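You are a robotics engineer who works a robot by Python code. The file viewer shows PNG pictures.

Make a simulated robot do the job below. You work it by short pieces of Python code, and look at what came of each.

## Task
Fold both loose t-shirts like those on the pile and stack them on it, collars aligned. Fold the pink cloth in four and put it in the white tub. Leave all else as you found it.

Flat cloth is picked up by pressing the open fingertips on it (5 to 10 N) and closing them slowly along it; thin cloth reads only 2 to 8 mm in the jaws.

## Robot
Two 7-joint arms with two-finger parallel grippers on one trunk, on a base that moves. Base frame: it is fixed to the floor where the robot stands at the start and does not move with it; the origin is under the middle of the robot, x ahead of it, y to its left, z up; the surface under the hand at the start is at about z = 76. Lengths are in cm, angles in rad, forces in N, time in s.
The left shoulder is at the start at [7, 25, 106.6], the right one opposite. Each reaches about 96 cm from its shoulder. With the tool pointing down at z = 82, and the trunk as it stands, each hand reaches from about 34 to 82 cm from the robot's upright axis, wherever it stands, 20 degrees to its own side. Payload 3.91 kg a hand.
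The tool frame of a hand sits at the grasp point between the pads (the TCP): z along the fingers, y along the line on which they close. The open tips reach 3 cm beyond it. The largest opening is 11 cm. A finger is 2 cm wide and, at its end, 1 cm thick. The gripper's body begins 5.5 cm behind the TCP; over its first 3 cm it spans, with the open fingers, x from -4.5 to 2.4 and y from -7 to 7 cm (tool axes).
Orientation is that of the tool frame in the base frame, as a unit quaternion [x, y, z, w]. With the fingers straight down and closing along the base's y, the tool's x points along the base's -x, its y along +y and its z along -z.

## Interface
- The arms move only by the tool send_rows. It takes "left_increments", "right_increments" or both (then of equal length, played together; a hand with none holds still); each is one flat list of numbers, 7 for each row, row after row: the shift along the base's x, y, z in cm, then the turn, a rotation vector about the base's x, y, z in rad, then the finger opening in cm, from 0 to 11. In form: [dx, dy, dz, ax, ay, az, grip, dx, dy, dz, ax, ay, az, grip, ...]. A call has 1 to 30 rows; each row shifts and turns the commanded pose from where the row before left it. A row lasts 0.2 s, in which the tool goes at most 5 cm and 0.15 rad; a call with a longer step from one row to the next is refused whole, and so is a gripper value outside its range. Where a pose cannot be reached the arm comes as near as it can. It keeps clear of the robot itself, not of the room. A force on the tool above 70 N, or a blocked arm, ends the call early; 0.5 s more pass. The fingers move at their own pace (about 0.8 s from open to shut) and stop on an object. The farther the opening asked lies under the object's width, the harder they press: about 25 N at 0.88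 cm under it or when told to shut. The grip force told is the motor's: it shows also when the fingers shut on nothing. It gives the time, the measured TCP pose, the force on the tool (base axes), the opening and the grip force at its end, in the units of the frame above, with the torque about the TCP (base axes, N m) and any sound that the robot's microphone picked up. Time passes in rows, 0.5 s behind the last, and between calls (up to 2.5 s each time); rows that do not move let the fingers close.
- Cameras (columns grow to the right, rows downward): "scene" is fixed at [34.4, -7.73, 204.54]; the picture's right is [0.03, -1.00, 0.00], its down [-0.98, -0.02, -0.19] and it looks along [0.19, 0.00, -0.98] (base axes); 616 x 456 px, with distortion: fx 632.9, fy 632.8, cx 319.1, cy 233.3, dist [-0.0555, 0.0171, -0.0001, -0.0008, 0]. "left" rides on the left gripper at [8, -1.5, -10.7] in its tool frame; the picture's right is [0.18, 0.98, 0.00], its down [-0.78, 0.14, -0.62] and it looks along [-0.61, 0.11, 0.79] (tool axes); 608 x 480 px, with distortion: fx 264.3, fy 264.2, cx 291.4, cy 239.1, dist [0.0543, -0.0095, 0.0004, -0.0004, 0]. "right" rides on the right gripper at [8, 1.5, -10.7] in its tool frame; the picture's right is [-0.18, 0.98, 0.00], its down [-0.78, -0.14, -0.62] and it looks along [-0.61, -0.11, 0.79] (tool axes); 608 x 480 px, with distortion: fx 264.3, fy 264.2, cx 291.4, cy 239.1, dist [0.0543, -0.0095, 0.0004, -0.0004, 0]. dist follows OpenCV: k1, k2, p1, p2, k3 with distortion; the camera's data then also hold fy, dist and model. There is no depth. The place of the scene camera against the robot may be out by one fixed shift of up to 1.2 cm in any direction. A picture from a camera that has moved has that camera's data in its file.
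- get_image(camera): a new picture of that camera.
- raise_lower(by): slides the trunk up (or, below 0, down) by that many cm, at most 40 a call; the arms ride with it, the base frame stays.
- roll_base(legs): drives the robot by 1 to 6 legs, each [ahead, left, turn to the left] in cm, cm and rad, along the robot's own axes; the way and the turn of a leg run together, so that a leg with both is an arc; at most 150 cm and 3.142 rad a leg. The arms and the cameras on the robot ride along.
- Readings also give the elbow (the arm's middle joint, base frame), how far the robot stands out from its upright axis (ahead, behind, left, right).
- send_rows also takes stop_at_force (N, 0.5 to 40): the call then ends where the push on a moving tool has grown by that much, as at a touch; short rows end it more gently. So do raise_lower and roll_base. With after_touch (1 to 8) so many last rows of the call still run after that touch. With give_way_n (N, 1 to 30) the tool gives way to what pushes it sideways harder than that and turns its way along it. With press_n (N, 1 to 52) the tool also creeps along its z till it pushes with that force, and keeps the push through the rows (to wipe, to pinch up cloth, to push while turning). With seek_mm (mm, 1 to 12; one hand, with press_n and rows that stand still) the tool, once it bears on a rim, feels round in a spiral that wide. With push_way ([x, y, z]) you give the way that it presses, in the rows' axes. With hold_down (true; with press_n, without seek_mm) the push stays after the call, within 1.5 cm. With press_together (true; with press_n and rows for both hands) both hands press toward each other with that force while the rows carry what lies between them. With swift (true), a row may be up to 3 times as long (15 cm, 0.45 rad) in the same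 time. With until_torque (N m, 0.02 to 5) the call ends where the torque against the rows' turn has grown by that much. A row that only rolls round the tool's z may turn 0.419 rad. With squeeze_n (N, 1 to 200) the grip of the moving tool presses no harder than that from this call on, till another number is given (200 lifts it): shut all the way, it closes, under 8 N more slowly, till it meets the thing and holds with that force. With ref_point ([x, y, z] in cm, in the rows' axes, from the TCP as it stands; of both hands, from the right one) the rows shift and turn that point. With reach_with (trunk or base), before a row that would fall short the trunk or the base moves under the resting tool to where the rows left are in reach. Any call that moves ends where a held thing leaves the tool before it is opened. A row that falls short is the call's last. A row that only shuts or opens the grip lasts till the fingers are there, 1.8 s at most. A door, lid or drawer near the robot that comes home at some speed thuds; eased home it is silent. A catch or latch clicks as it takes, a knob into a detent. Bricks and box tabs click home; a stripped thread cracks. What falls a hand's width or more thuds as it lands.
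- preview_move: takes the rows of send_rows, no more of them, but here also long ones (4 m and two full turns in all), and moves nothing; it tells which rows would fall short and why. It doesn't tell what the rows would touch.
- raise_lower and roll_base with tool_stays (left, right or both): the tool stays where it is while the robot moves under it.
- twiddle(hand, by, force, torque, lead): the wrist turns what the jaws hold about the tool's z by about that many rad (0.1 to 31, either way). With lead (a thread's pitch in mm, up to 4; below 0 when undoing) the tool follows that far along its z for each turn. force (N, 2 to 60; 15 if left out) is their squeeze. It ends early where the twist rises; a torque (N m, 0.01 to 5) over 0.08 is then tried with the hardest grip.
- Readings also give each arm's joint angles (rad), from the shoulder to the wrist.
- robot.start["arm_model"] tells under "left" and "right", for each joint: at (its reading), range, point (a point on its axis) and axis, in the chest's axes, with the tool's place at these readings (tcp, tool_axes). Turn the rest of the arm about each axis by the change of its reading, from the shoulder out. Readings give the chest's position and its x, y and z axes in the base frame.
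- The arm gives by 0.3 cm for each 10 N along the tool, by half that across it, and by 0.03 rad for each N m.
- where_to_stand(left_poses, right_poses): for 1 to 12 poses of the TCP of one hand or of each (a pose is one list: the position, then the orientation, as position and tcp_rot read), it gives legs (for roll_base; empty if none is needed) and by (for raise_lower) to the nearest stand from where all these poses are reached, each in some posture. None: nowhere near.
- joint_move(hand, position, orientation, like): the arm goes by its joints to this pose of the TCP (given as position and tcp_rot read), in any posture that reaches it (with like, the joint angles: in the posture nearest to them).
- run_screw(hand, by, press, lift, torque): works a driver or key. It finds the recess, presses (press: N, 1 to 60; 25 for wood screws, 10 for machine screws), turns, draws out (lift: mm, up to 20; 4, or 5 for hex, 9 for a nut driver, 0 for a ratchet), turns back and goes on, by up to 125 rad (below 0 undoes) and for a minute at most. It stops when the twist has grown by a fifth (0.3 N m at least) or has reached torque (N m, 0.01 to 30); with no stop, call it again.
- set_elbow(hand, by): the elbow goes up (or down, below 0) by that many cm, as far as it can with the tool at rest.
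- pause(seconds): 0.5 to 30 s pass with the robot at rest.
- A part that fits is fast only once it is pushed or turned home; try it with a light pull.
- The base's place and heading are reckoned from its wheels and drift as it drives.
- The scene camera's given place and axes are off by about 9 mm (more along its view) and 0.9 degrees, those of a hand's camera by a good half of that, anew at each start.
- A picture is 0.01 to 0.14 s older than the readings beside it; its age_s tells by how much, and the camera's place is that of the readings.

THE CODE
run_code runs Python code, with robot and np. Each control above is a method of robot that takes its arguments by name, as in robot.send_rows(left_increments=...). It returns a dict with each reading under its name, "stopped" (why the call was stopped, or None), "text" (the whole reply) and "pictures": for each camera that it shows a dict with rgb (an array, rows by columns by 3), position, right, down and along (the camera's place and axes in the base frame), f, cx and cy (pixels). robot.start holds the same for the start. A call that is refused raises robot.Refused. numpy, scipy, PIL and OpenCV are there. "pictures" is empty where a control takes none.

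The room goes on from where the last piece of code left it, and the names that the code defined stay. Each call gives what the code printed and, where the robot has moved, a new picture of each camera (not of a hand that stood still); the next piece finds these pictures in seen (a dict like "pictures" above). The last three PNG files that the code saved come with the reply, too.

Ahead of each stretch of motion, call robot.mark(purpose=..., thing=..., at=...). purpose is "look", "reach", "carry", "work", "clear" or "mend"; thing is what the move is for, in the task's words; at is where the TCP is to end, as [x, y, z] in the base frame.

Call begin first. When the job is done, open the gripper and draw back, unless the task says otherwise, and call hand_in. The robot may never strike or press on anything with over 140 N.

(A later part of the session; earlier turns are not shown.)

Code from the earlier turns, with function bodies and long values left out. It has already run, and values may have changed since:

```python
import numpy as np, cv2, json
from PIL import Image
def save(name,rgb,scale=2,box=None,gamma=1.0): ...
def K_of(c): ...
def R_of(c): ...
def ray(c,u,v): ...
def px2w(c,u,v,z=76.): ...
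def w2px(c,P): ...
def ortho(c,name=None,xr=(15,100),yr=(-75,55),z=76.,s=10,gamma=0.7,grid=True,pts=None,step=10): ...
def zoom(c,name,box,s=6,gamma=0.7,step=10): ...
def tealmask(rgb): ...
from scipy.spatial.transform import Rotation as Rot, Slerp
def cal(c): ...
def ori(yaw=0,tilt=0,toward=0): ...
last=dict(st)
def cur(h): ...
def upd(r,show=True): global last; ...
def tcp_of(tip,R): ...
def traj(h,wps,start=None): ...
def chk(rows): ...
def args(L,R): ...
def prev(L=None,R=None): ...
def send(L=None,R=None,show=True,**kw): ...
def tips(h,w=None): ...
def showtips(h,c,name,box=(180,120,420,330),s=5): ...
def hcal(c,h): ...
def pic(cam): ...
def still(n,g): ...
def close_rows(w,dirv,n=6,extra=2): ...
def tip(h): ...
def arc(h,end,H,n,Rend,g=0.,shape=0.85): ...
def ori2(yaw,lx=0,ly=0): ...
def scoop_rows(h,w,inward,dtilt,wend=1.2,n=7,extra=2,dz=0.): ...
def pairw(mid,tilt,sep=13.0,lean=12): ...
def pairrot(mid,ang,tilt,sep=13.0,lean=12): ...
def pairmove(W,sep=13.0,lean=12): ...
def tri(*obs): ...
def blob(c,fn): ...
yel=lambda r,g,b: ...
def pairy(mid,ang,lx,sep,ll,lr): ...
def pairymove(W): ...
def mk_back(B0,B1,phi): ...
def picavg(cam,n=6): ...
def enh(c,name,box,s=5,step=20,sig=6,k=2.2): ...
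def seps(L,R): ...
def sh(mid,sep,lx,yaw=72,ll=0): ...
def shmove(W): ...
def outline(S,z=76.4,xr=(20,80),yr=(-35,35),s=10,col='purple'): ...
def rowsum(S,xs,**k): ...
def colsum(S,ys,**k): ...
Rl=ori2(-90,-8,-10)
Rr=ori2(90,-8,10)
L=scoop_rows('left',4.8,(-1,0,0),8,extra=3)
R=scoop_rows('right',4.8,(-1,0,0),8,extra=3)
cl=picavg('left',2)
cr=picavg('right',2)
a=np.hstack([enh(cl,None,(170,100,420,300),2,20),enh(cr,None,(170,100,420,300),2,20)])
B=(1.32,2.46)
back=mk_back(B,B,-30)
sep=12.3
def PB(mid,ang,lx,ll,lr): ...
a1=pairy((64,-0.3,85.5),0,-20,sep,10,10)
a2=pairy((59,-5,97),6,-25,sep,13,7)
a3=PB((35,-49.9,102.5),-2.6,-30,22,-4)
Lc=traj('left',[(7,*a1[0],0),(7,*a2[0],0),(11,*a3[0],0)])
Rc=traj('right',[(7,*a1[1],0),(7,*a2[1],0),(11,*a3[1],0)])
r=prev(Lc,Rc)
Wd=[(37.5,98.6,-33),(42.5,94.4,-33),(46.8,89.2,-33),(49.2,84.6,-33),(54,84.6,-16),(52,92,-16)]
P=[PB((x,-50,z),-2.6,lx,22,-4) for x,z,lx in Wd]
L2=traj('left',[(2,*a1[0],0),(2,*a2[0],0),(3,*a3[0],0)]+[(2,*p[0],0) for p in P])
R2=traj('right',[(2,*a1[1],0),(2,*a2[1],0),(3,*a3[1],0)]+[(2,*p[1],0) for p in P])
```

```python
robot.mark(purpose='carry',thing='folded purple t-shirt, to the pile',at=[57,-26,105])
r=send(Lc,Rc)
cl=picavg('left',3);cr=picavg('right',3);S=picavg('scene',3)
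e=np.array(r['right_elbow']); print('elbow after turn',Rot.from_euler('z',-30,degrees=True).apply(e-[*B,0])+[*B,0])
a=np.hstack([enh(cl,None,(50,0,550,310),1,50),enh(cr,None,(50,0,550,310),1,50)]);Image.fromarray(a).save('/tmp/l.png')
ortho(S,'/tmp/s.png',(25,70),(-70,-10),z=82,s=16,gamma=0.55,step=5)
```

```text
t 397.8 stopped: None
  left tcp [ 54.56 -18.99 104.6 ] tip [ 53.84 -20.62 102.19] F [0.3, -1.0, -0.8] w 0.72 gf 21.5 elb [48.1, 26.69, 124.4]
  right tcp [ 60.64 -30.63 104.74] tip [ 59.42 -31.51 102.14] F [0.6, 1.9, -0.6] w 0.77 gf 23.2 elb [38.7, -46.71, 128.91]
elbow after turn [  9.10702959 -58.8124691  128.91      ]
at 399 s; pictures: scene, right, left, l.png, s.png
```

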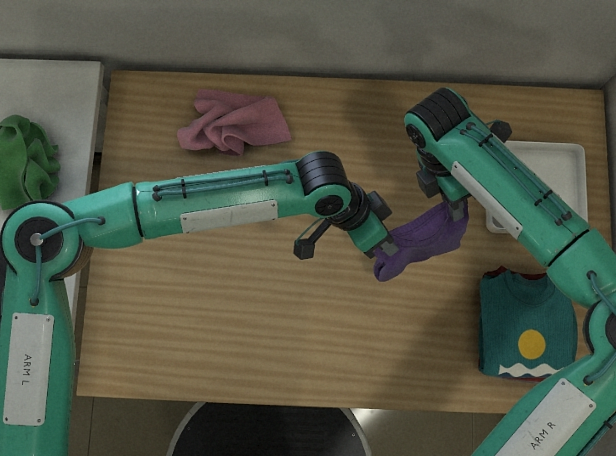

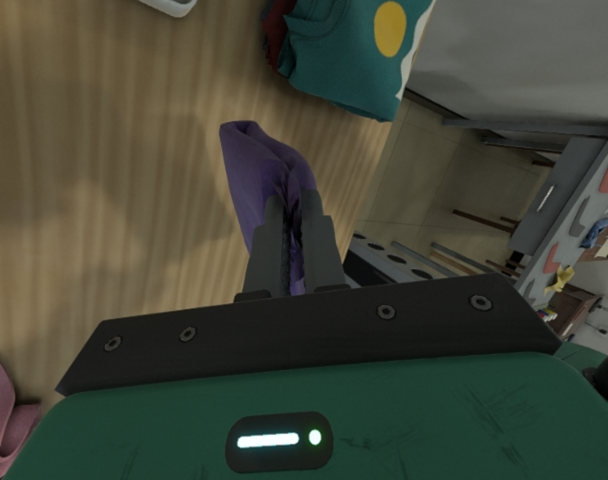

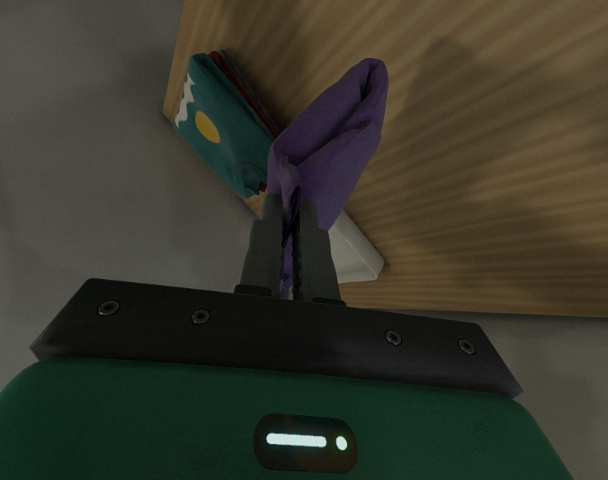

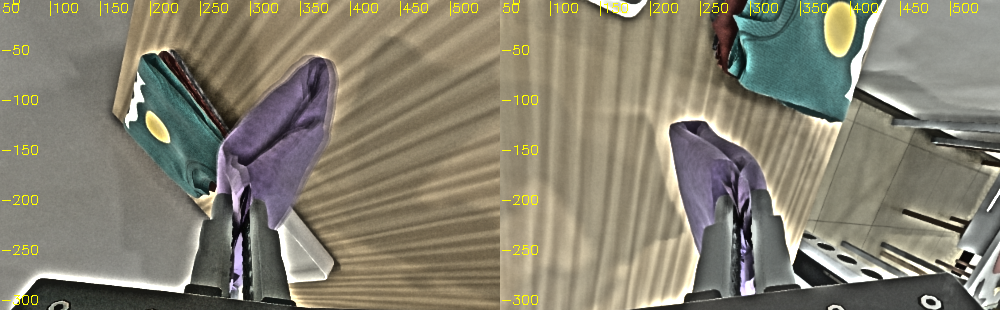

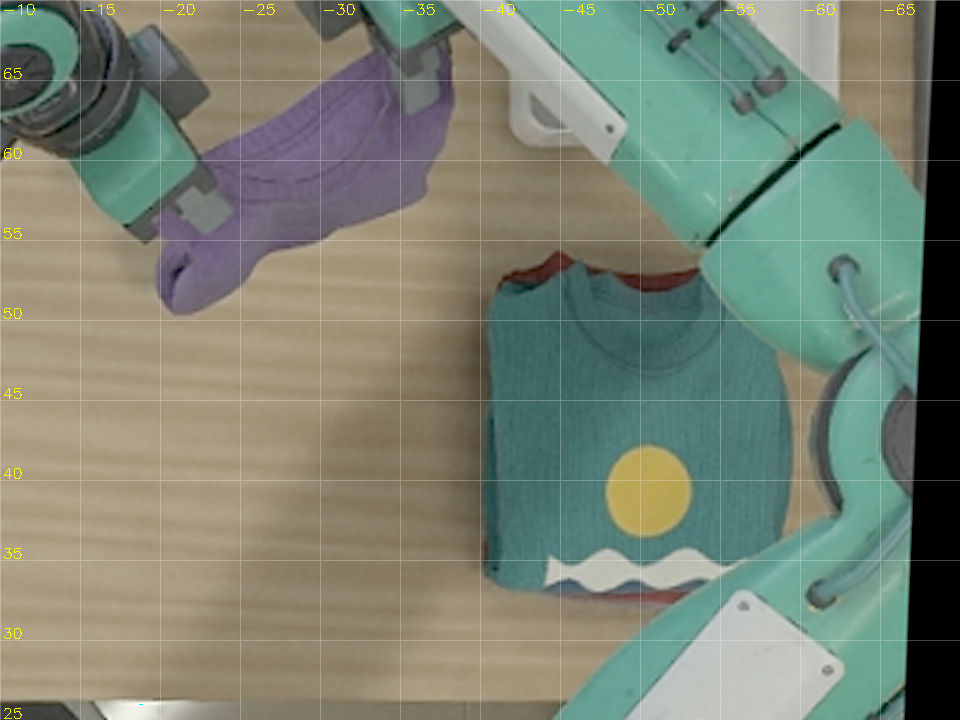

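```python
robot.mark(purpose='carry',thing='folded purple t-shirt, to the pile',at=[36.5,-50,105])
r=upd(robot.roll_base(legs=[[0,0,-0.524]]))
print(last['text'].split('robot x')[1][:60])
cl=picavg('left',1);cr=picavg('right',1);S=picavg('scene',3)
a=np.hstack([enh(cl,None,(100,0,500,310),2,50),enh(cr,None,(100,0,500,310),2,50)]);Image.fromarray(a).save('/tmp/l.png')
ortho(S,'/tmp/s.png',(20,65),(-70,-30),z=84,s=18,gamma=0.55,step=5)
```

```text
t 401.6 stopped: None
  left tcp [ 36.9  -42.56 104.62] tip [ 35.46 -43.62 102.21] F [-0.3, -0.7, -1.1] w 0.72 gf 22.0 elb [53.99, 0.39, 124.5]
  right tcp [ 36.44 -55.73 104.7 ] tip [ 34.94 -55.87 102.1 ] F [1.3, 1.6, -0.6] w 0.77 gf 23.5 elb [9.5, -58.69, 128.9]
, y, heading: [1.24, 2.73, -0.525]
stands out: [74.0, 29.0,
at 404 s; pictures: scene, right, left, l.png, s.png
```

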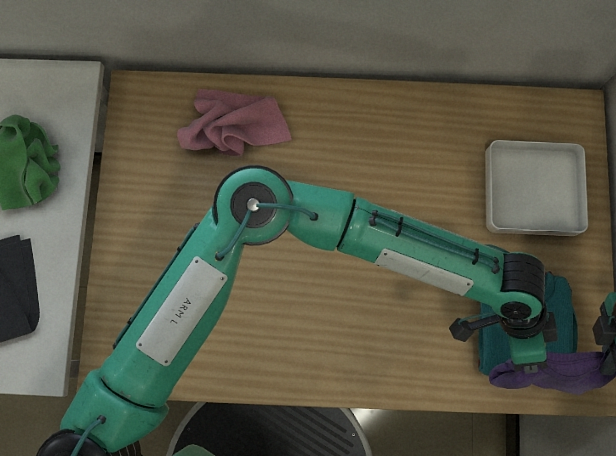

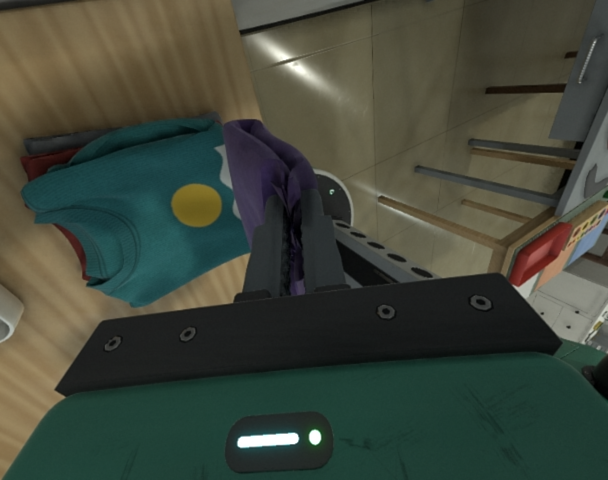

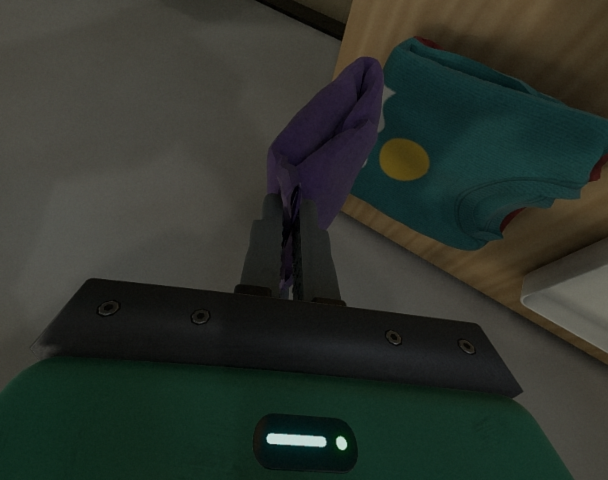

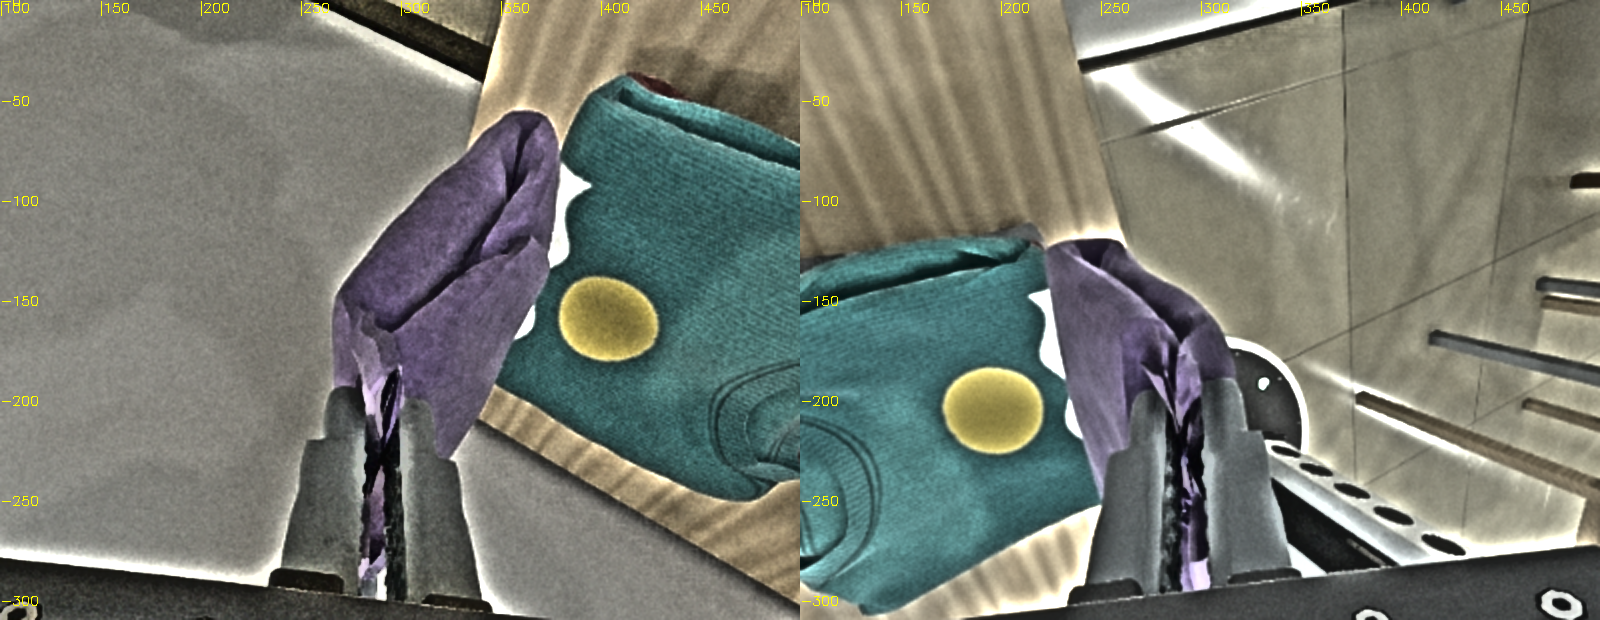

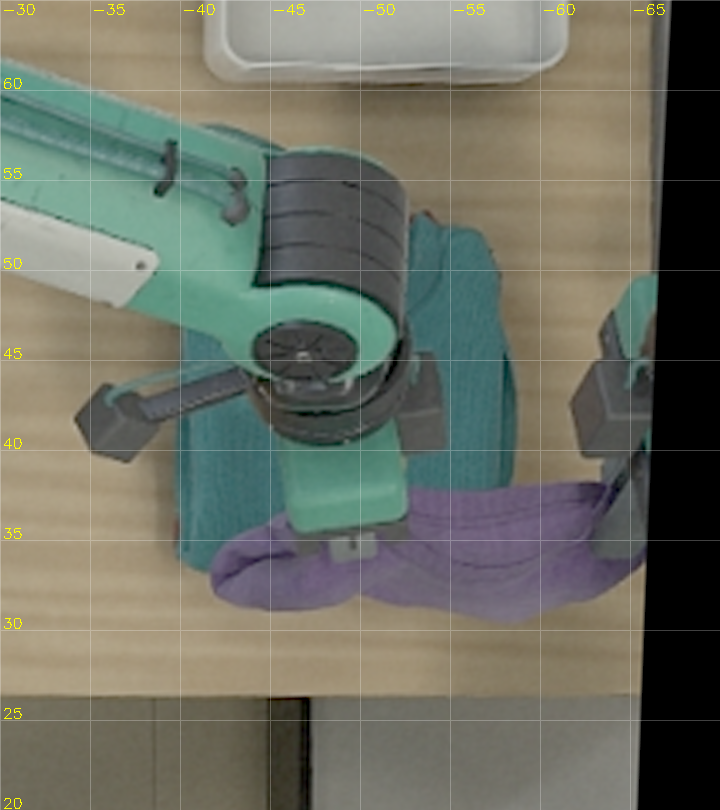

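```python
print('sun',tri((cl,403.5,159),(cr,196,205)))
uv=w2px(S,[33,-41.8,84])[0]; print('low left',tri((cl,365,56),(S,*uv)))
for z in (84.5,86,87.5): print(z,px2w(cl,365,56,z).round(1),px2w(cr,240,120,z).round(1),px2w(cr,223,124,z).round(1),px2w(cl,322,228,z).round(1),px2w(cl,378,75,z).round(1))
for z in (81,82): print('teal',z,px2w(cl,412,38,z).round(1),px2w(cl,383,70,z).round(1),px2w(cr,218,122,z).round(1),px2w(cr,36,219,z).round(1),px2w(cr,88,283,z).round(1))
print('collar tips',tri((cl,502,238),(cr,36,219)),tri((cl,551,205),(cr,88,283)))
```

```text
sun (array([ 39.2, -50.7,  82.5]), [0.12, 0.12])
low left (array([ 33.1, -40.3,  89.2]), [0.11, 0.11])
84.5 [ 31.6 -42.2  84.5] [ 31.2 -58.4  84.5] [ 33.1 -58.5  84.5] [ 34.1 -67.7  84.5] [ 33.4 -43.1  84.5]
86 [ 32.1 -41.6  86. ] [ 31.6 -58.6  86. ] [ 33.5 -58.8  86. ] [ 34.4 -65.6  86. ] [ 33.7 -42.4  86. ]
87.5 [ 32.5 -40.9  87.5] [ 32.1 -58.9  87.5] [ 33.8 -59.   87.5] [ 34.8 -63.5  87.5] [ 34.1 -41.8  87.5]
teal 81 [ 34.2 -41.   81. ] [ 32.8 -44.1  81. ] [ 32.7 -58.3  81. ] [ 53.3 -54.8  81. ] [ 53.8 -46.1  81. ]
teal 82 [ 34.4 -40.7  82. ] [ 33.1 -43.7  82. ] [ 33.  -58.5  82. ] [ 52.9 -55.1  82. ] [ 53.4 -46.6  82. ]
collar tips (array([ 53.5, -54.8,  81.3]), [0.33, 0.33]) (array([ 52.7, -47.5,  83.6]), [0.1, 0.1])
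at 404 s; pictures: none, as the robot has not moved
```

```python
W=[(4,(37.6,-49.8,98.8),-2.6,-33,12.3,22,-4,0),(5,(42.6,-49.9,94.8),-2.6,-33,12.3,22,-4,0),(5,(47.0,-50.0,89.5),-2.6,-33,12.3,22,-4,0),(5,(49.2,-50.1,84.8),-2.6,-33,12.3,22,-4,0)]
L,R=pairymove(W); r=prev(L,R)
if 'every row is in reach' in r['text']:
    robot.mark(purpose='carry',thing='folded purple t-shirt, lay it on the pile',at=[50.7,-56,87.3])
    send(L,R)
    cl=picavg('left',3);cr=picavg('right',3);S=picavg('scene',4)
    enh(cl,'/tmp/l.png',(0,0,608,330),2,50);enh(cr,'/tmp/r.png',(0,0,608,330),2,50)
    ortho(S,'/tmp/s.png',(25,65),(-70,-30),z=84,s=20,gamma=0.55,step=5)
```

```text
[(np.float64(1.45), np.float64(0.013), 19), (np.float64(1.45), np.float64(0.014), 19)]
every row is in reach
t 409.7 stopped: None
  left tcp [ 51.14 -42.85  87.2 ] tip [ 49.58 -43.89  84.86] F [-0.3, -0.3, -0.3] w 0.72 gf 21.1 elb [53.0, -0.7, 110.88]
  right tcp [ 50.54 -56.08  87.36] tip [ 48.91 -56.23  84.85] F [1.2, 0.8, -0.2] w 0.77 gf 23.5 elb [25.91, -48.21, 115.42]
at 411 s; pictures: scene, right, left, l.png, r.png, s.png
```

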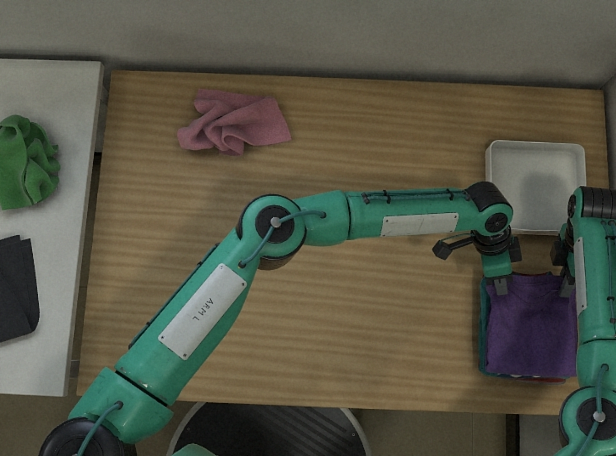

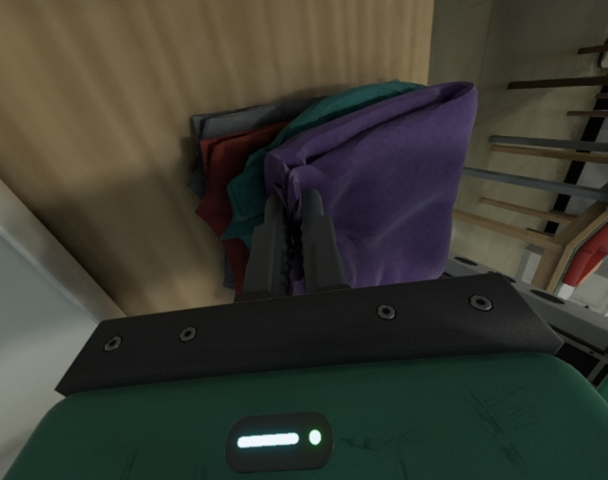

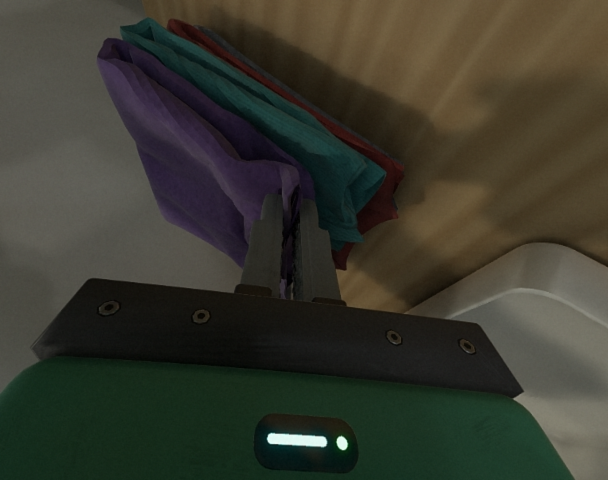

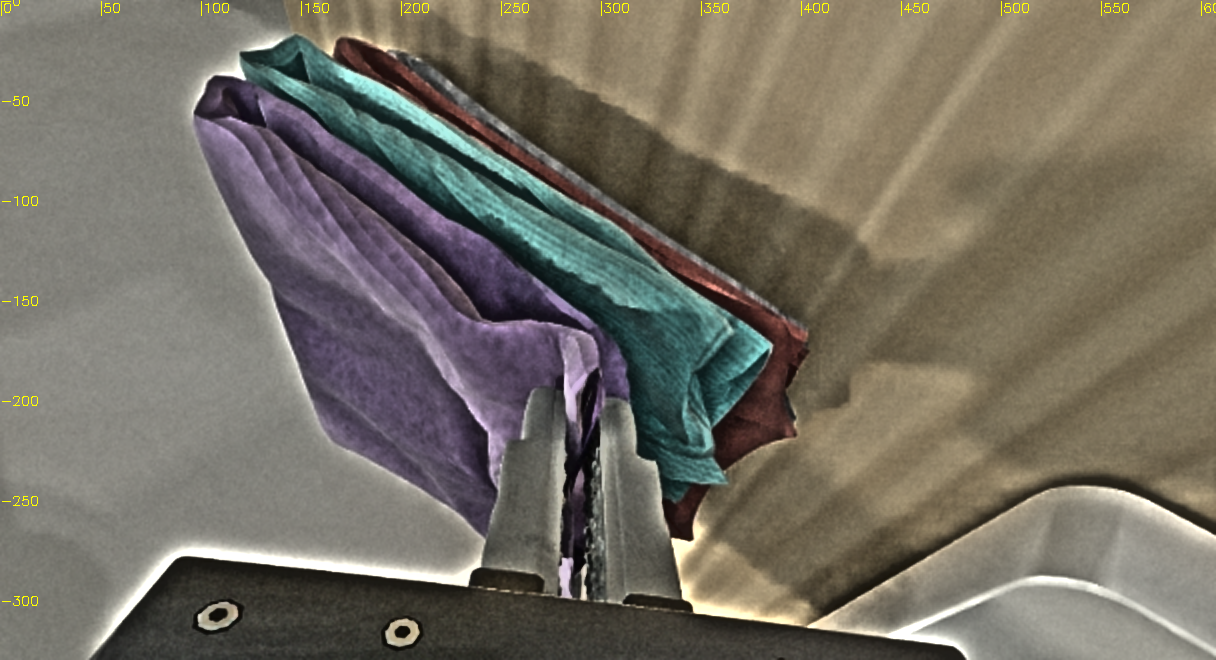

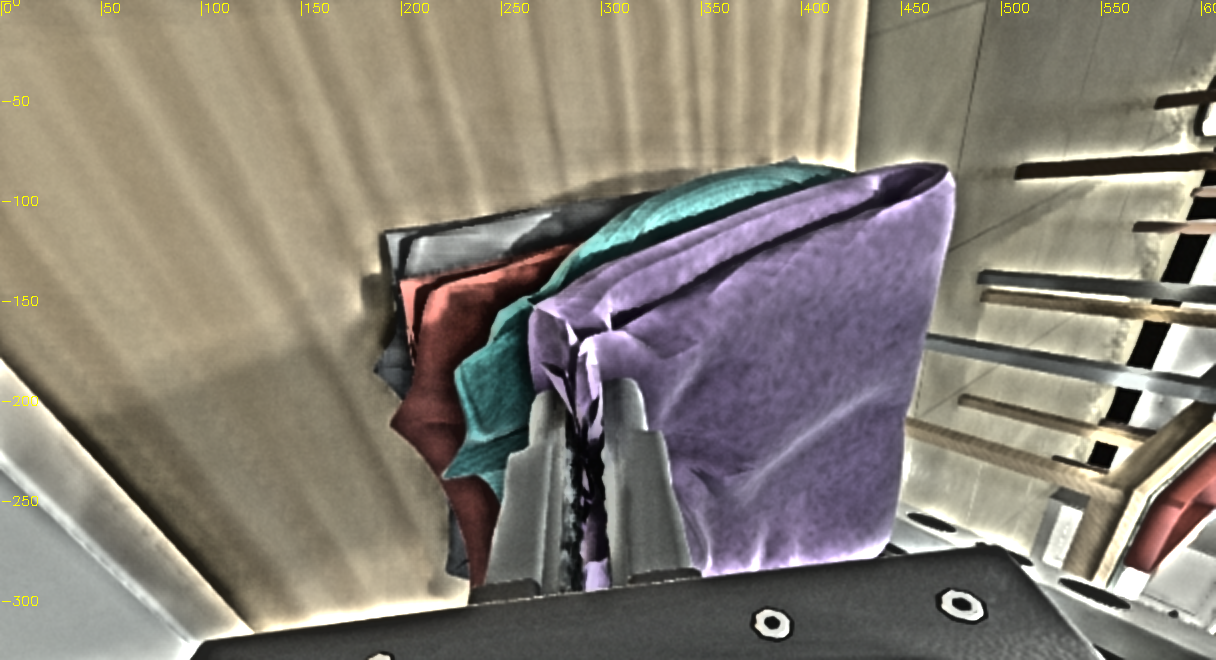

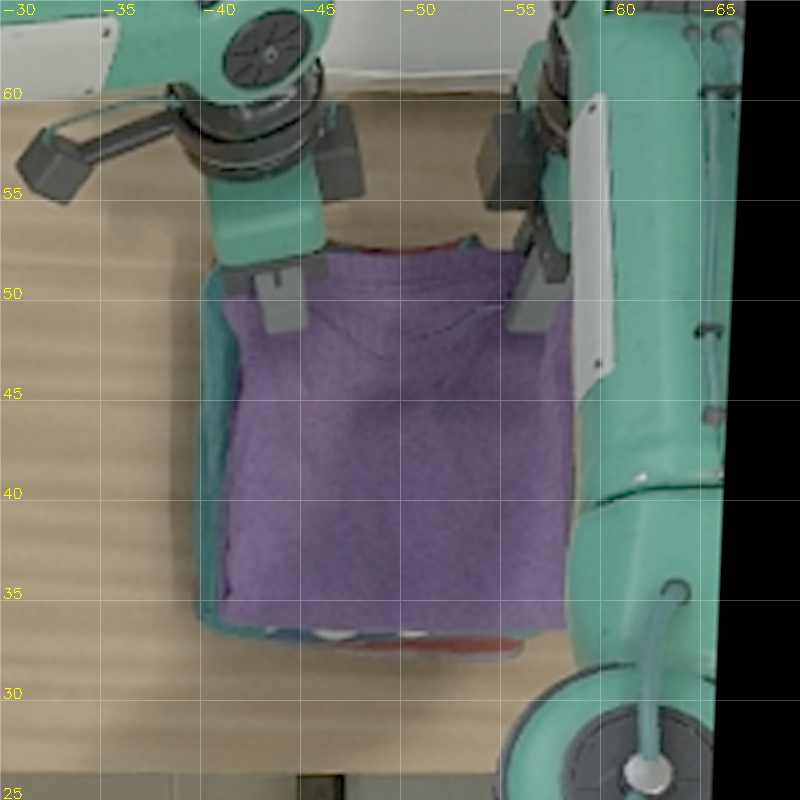

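```python
W=[(3,(49.6,-50.1,84.8),-2.6,-33,12.3,22,-4,3.0),(5,(54.2,-50.3,84.3),-2.6,-16,12.6,22,-4,3.0),(5,(55,-48.5,93),-2.6,-8,14,20,-4,3.6)]
L,R=pairymove(W); r=prev(L,R)
if 'every row is in reach' in r['text']:
    robot.mark(purpose='clear',thing='folded purple t-shirt on the pile',at=[55.4,-55.3,96])
    send(L,R)
    cl=picavg('left',3);cr=picavg('right',3);S=picavg('scene',4)
    enh(cl,'/tmp/l.png',(0,0,608,330),2,50);enh(cr,'/tmp/r.png',(0,0,608,330),2,50)
    ortho(S,'/tmp/s.png',(72,96),(-6,26),z=77,s=32,gamma=0.6,step=2)
```

```text
[(np.float64(2.73), np.float64(0.059), 13), (np.float64(2.64), np.float64(0.059), 13)]
every row is in reach
t 414.5 stopped: None
  left tcp [ 55.69 -40.51  95.77] tip [ 55.25 -41.53  92.98] F [-0.1, 0.1, -0.1] w 3.62 gf 0.0 elb [55.3, 2.29, 122.4]
  right tcp [ 55.08 -55.27  95.95] tip [ 54.65 -55.44  92.99] F [0.6, 0.6, -0.9] w 3.65 gf 0.1 elb [21.2, -52.9, 123.09]
at 414 s; pictures: scene, right, left, l.png, r.png, s.png
```

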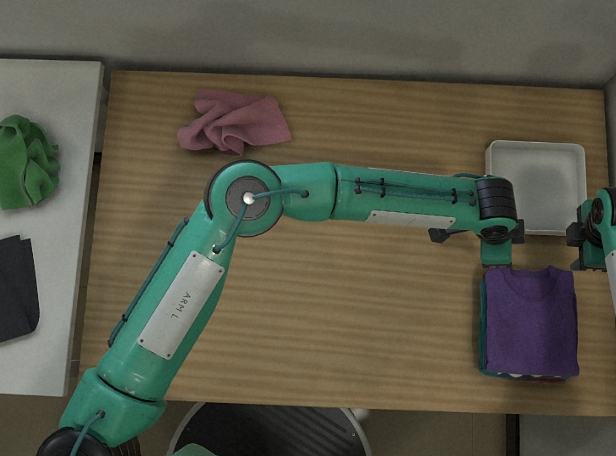

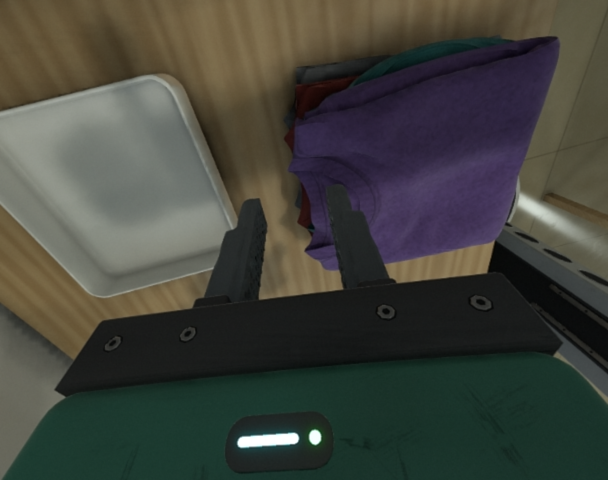

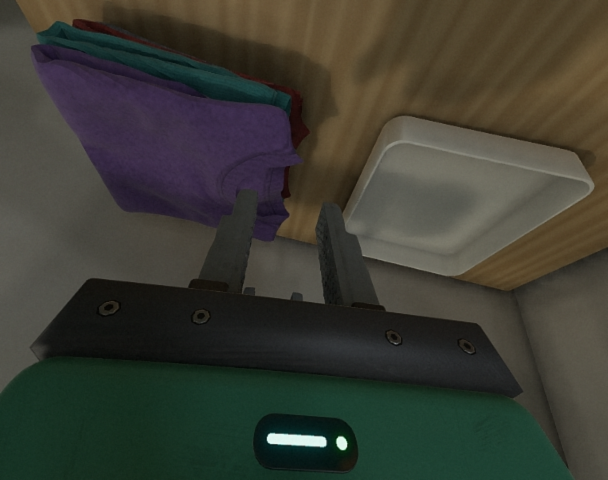

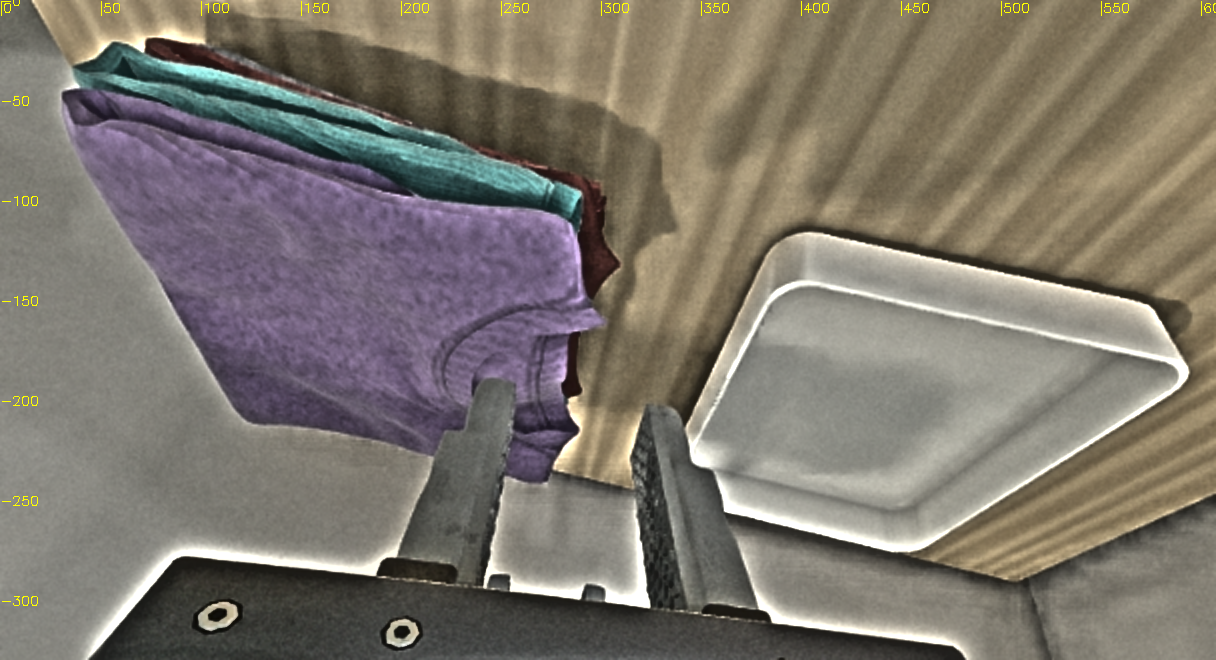

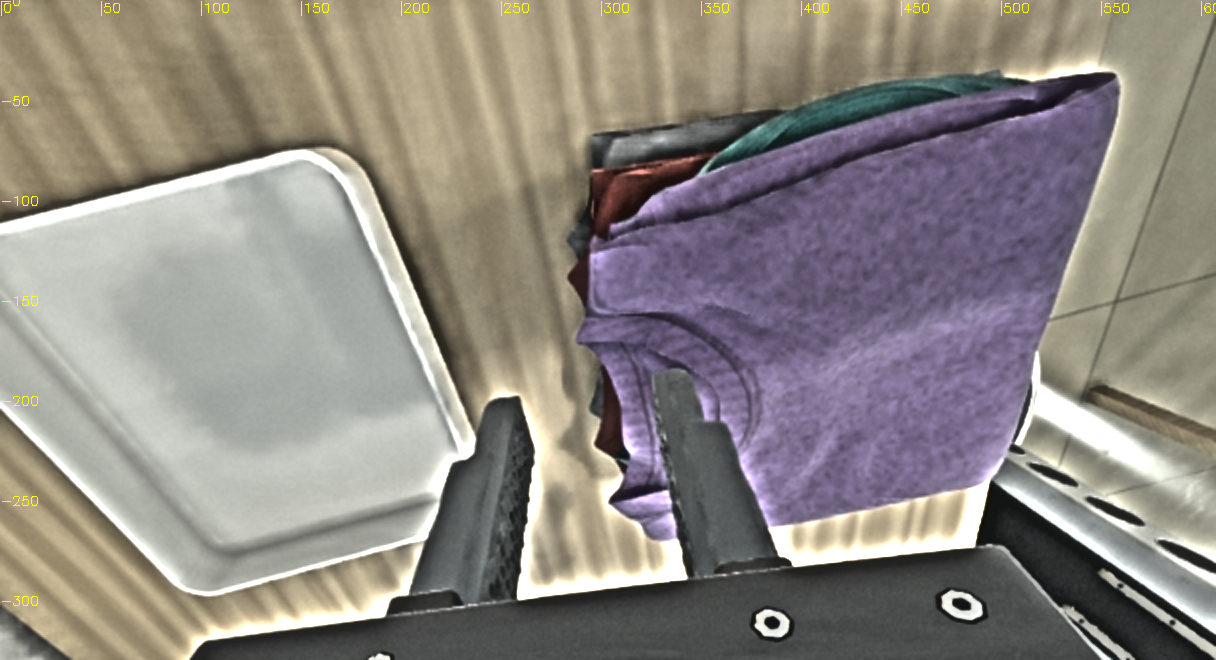

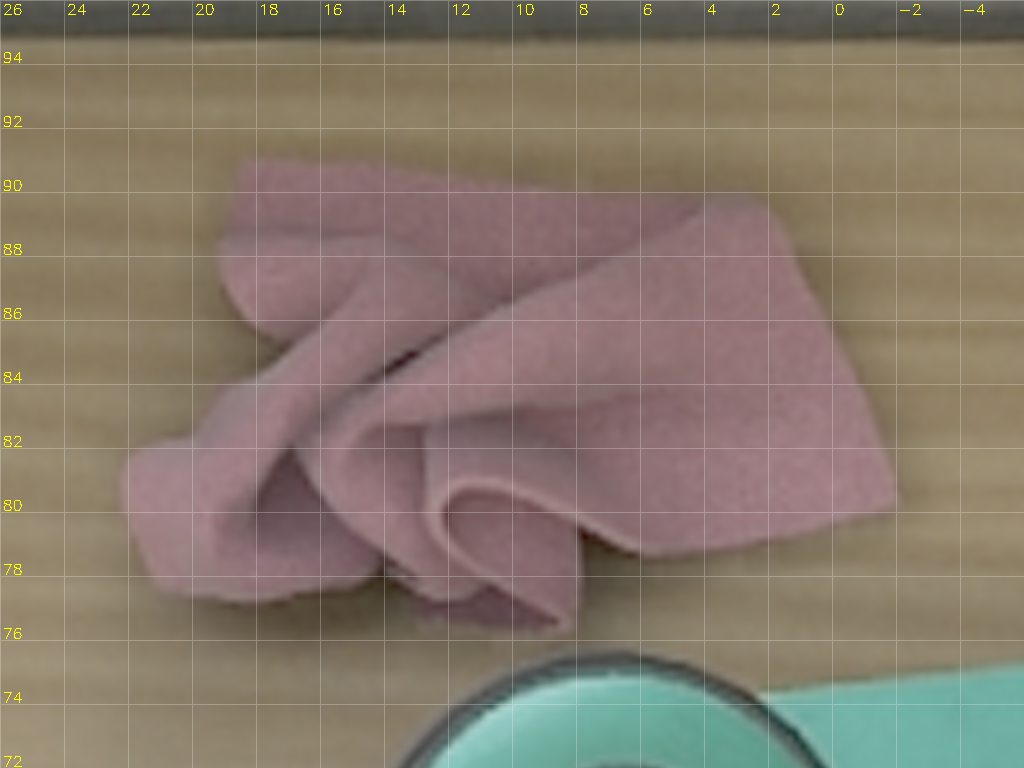

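```python
robot.mark(purpose='reach',thing='pink cloth',at=[78,-20.5,96])
r=upd(robot.roll_base(legs=[[1.8,0.4,0.525]]))
print(last['text'].split('robot x')[1][:60])
cl=picavg('left',3);cr=picavg('right',3);S=picavg('scene',4)
ortho(S,'/tmp/s.png',(25,88),(-68,-34),z=83,s=16,gamma=0.55,step=5)
```

```text
t 416.9 stopped: None
  left tcp [71.68 -7.89 95.75] tip [71.8  -8.99 92.96] F [-0.5, 0.2, -0.5] w 3.62 gf 0.0 elb [50.02, 29.0, 122.4]
  right tcp [ 78.52 -21.01  95.99] tip [ 78.23 -21.37  93.03] F [0.6, 0.8, -0.5] w 3.65 gf 0.1 elb [47.9, -35.78, 123.09]
, y, heading: [3.08, 2.26, -0.001]
stands out: [83.0, 29.0,
at 417 s; pictures: scene, right, left, s.png
```

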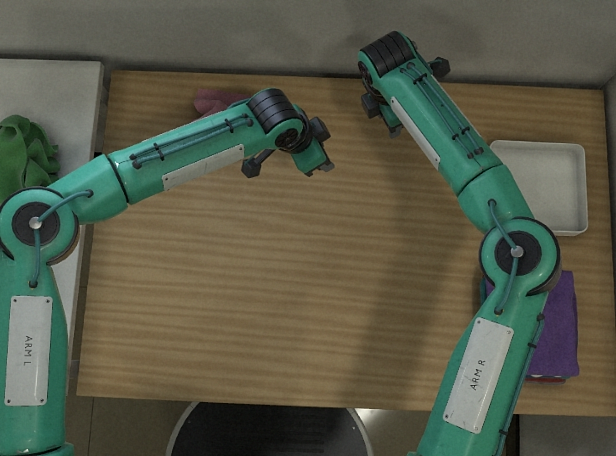

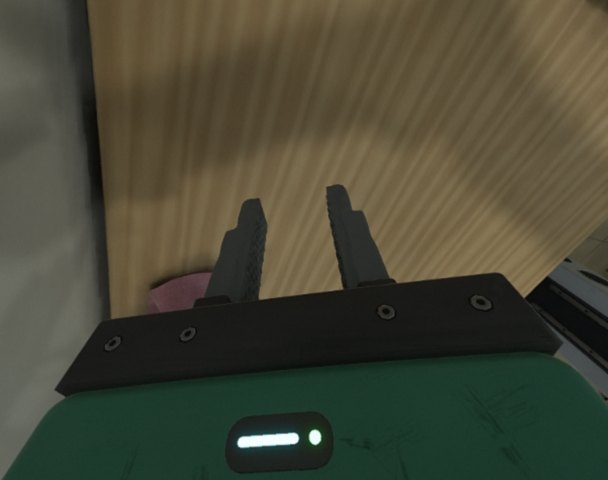

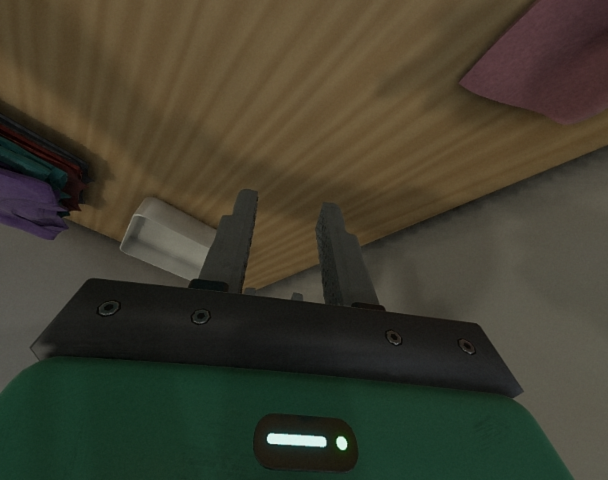

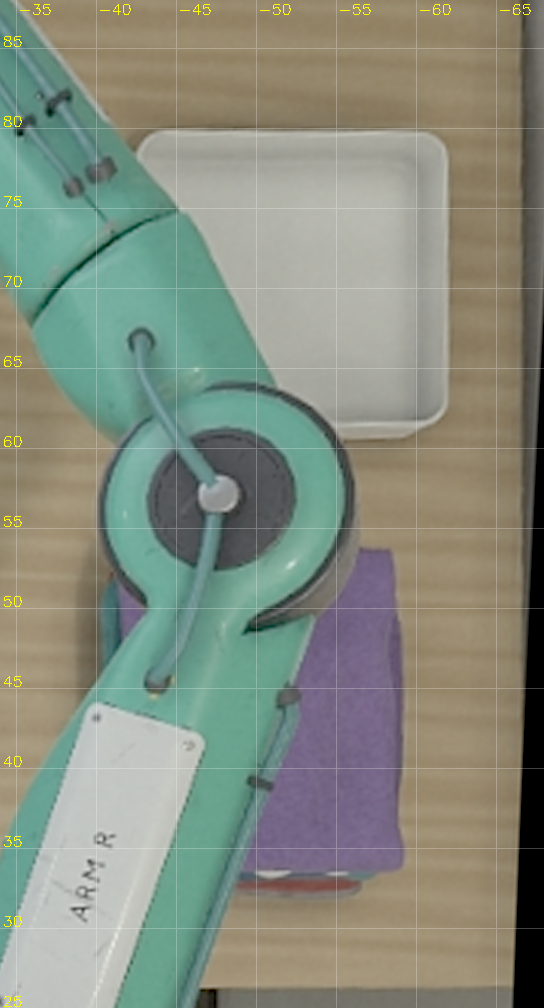

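```python
print(px2w(cl,460,88,76.2).round(1),px2w(cl,563,122,77).round(1))
Rr=ori(24,10,24)
R=traj('right',[(10,(80.5,-1.8,83),ori(32,8,24),3.6),(3,(81.3,0,78.8),Rr,3.6),(3,(81.3,0,76.8),Rr,3.6)])
L=traj('left',[(8,(66,12,92),ori2(-35,0,-8),3.6),(8,(64,22,90),ori2(10,0,0),3.6)])
print(seps(L,R)); r=prev(L,R)
if 'every row is in reach' in r['text']:
    robot.mark(purpose='reach',thing='pink cloth, free corner',at=[80.8,-0.2,79.8])
    send(L,R)
    cl=picavg('left',3);cr=picavg('right',3)
    enh(cl,'/tmp/l.png',(0,0,608,330),2,50);enh(cr,'/tmp/r.png',(130,60,450,320),3,20)
```

```text
[81.4 -2.1 76.2] [89.7  1.9 77. ]
[14.8, 15.8, 16.9, 18.0, 19.1, 20.2, 21.2, 22.2, 23.3, 24.4, 25.7, 27.1, 28.4, 29.5, 30.4, 30.9]
[(np.float64(3.31), np.float64(0.1), 16), (np.float64(2.91), np.float64(0.152), 16)]
every row is in reach
Traceback (most recent call last):
  File "code119", line 8, in <module>
    send(L,R)
    ~~~~^^^^^
  File "code4", line 56, in send
    r=robot.send_rows(**args(L,R),**kw)
Refused: row 1 steps farther than a row can; nothing moved
at 417 s; pictures: scene
```

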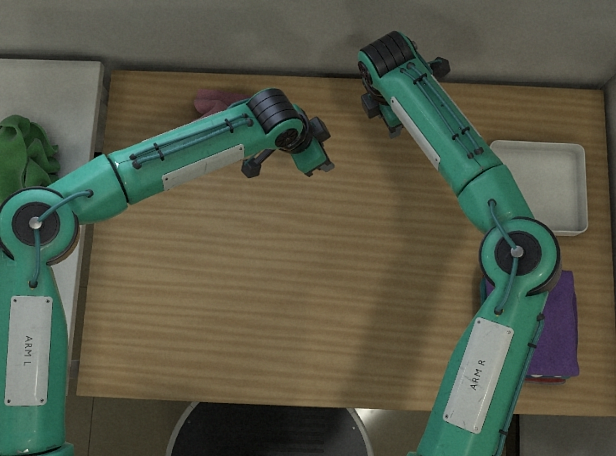

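```python
R=traj('right',[(12,(80.9,-1.4,82.5),ori(30,8,24),3.6),(3,(81.7,0,79.3),Rr,3.6)])
L=traj('left',[(8,(66,12,92),ori2(-35,0,-8),3.6),(7,(64,22,90),ori2(10,0,0),3.6)])
r=prev(L,R)
if 'every row is in reach' in r['text']:
    robot.mark(purpose='reach',thing='pink cloth, free corner',at=[81.2,-0.2,79.8])
    send(L,R)
    cl=picavg('left',3);cr=picavg('right',3)
    enh(cl,'/tmp/l.png',(0,0,608,330),2,50);enh(cr,'/tmp/r.png',(130,60,450,320),3,20)
```

```text
[(np.float64(3.25), np.float64(0.114), 15), (np.float64(2.58), np.float64(0.129), 15)]
every row is in reach
t 420.9 stopped: None
  left tcp [64.04 22.01 93.02] tip [64.05 22.01 90.02] F [-0.2, 0.5, -0.3] w 3.62 gf 0.1 elb [42.91, 48.6, 127.92]
  right tcp [81.26 -0.13 82.27] tip [81.73  0.08 79.32] F [-0.1, 0.9, -0.6] w 3.65 gf 0.0 elb [50.11, -22.2, 114.81]
at 421 s; pictures: scene, right, left, l.png, r.png
```

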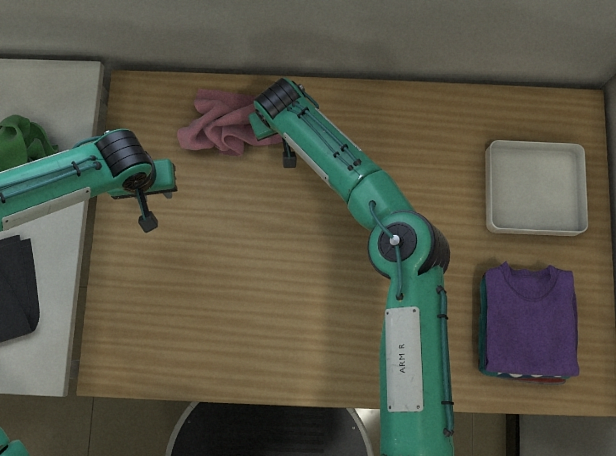

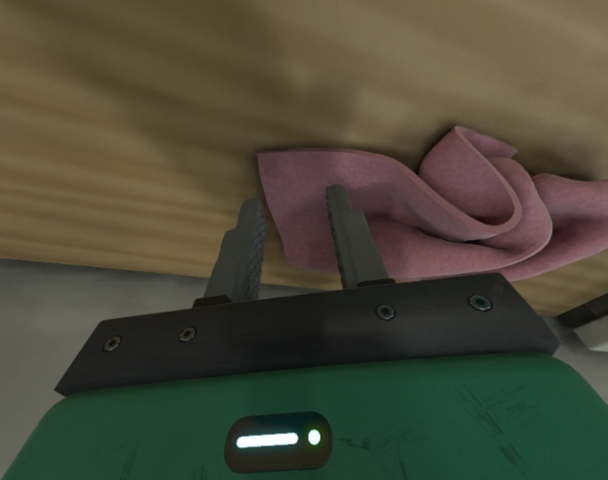

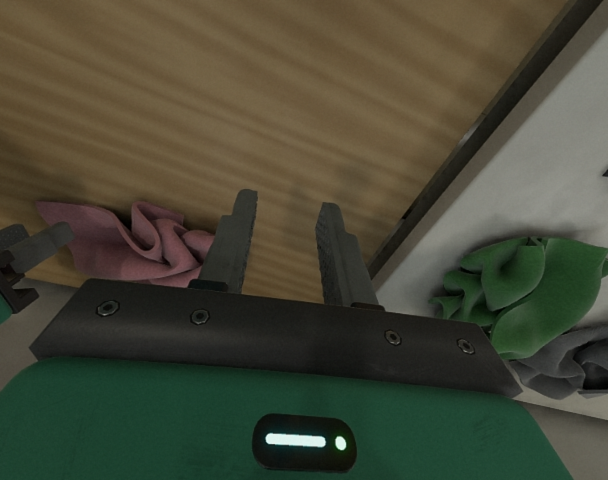

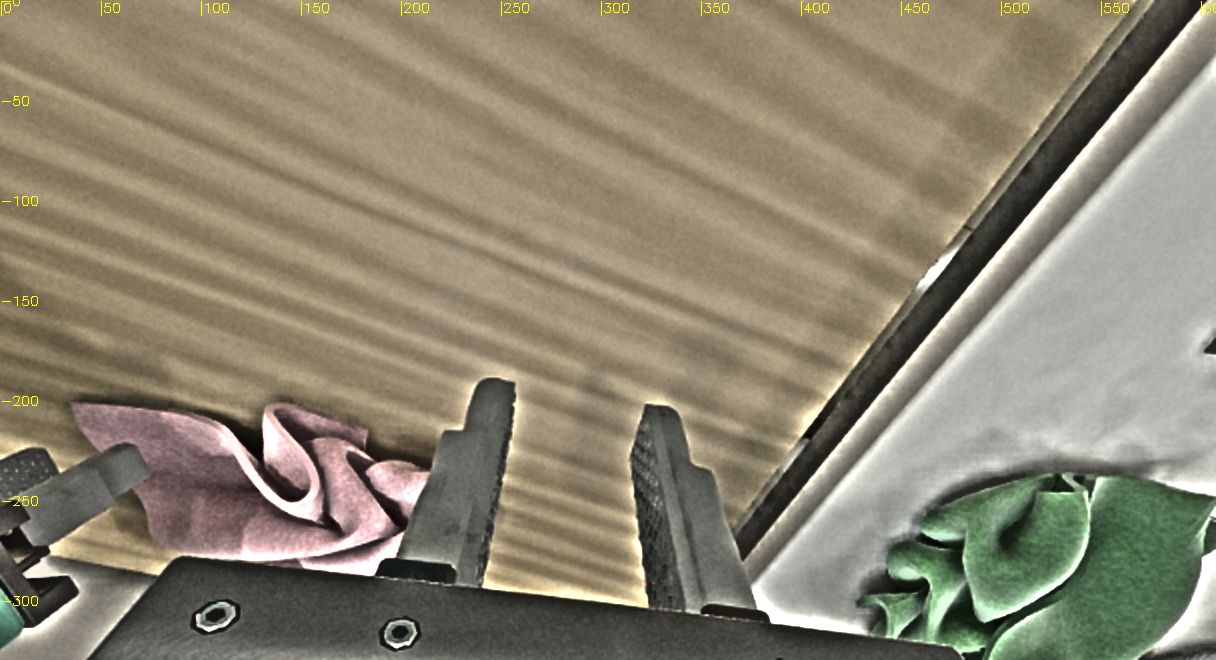

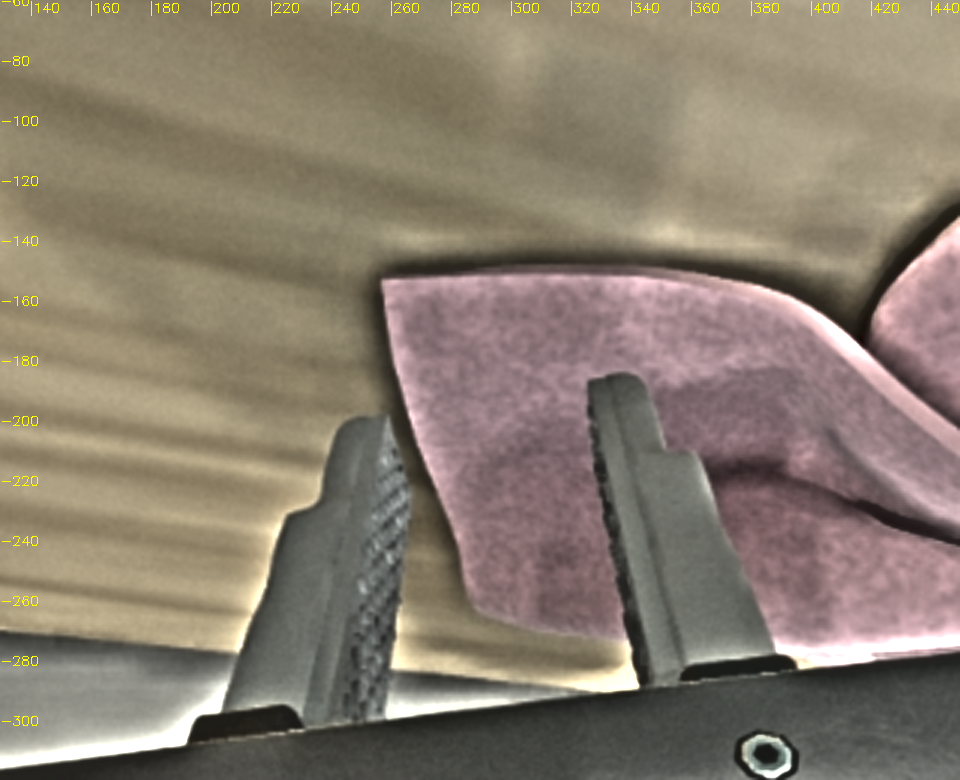

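```python
print(tri((cr,257,153),(cl,36,202)))
print([px2w(cr,u,v,76.3).round(1)[:2].tolist() for u,v in [(257,153),(262,182),(270,208),(281,237),(300,151),(340,151)]])
print(tri((cr,517,151),(cl,183,213)))
```

```text
(array([80.7, -2.5, 76.3]), [0.24, 0.24])
[[80.5, -2.5], [82.6, -1.9], [84.7, -0.9], [87.7, 0.5], [79.8, 0.0], [79.2, 2.5]]
(array([76.8, 13.1, 76.4]), [0.06, 0.06])
at 421 s; pictures: none, as the robot has not moved
```

```python
Rr=ori(21,8,21); n=np.array([-np.sin(np.radians(21)),np.cos(np.radians(21)),0])
R=traj('right',[(4,(81.6,-0.55,76.7),Rr,3.6)])
r=prev(None,R)
if 'every row is in reach' in r['text']:
    robot.mark(purpose='reach',thing='pink cloth, pinch the corner',at=[80.6,0.7,79.1])
    send(None,R,show=False)
    send(None,np.vstack([still(4,3.6),close_rows(3.6,n,extra=3)]),press_n=6)
    cr=picavg('right',3);enh(cr,'/tmp/r.png',(130,60,450,320),3,20)
```

```text
[(np.float64(0.67), np.float64(0.016), 4)]
every row is in reach
t 424.9 stopped: None
  left tcp [63.95 22.   93.04] tip [63.96 21.99 90.04] F [-0.4, 0.1, -0.1] w 3.62 gf 0.0 elb [42.91, 48.6, 127.92]
  right tcp [80.84  0.72 79.32] tip [81.21  0.87 76.35] F [-0.4, -1.0, 5.9] w 0.46 gf 24.9 elb [49.7, -19.81, 112.13]
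at 425 s; pictures: scene, right, r.png
```

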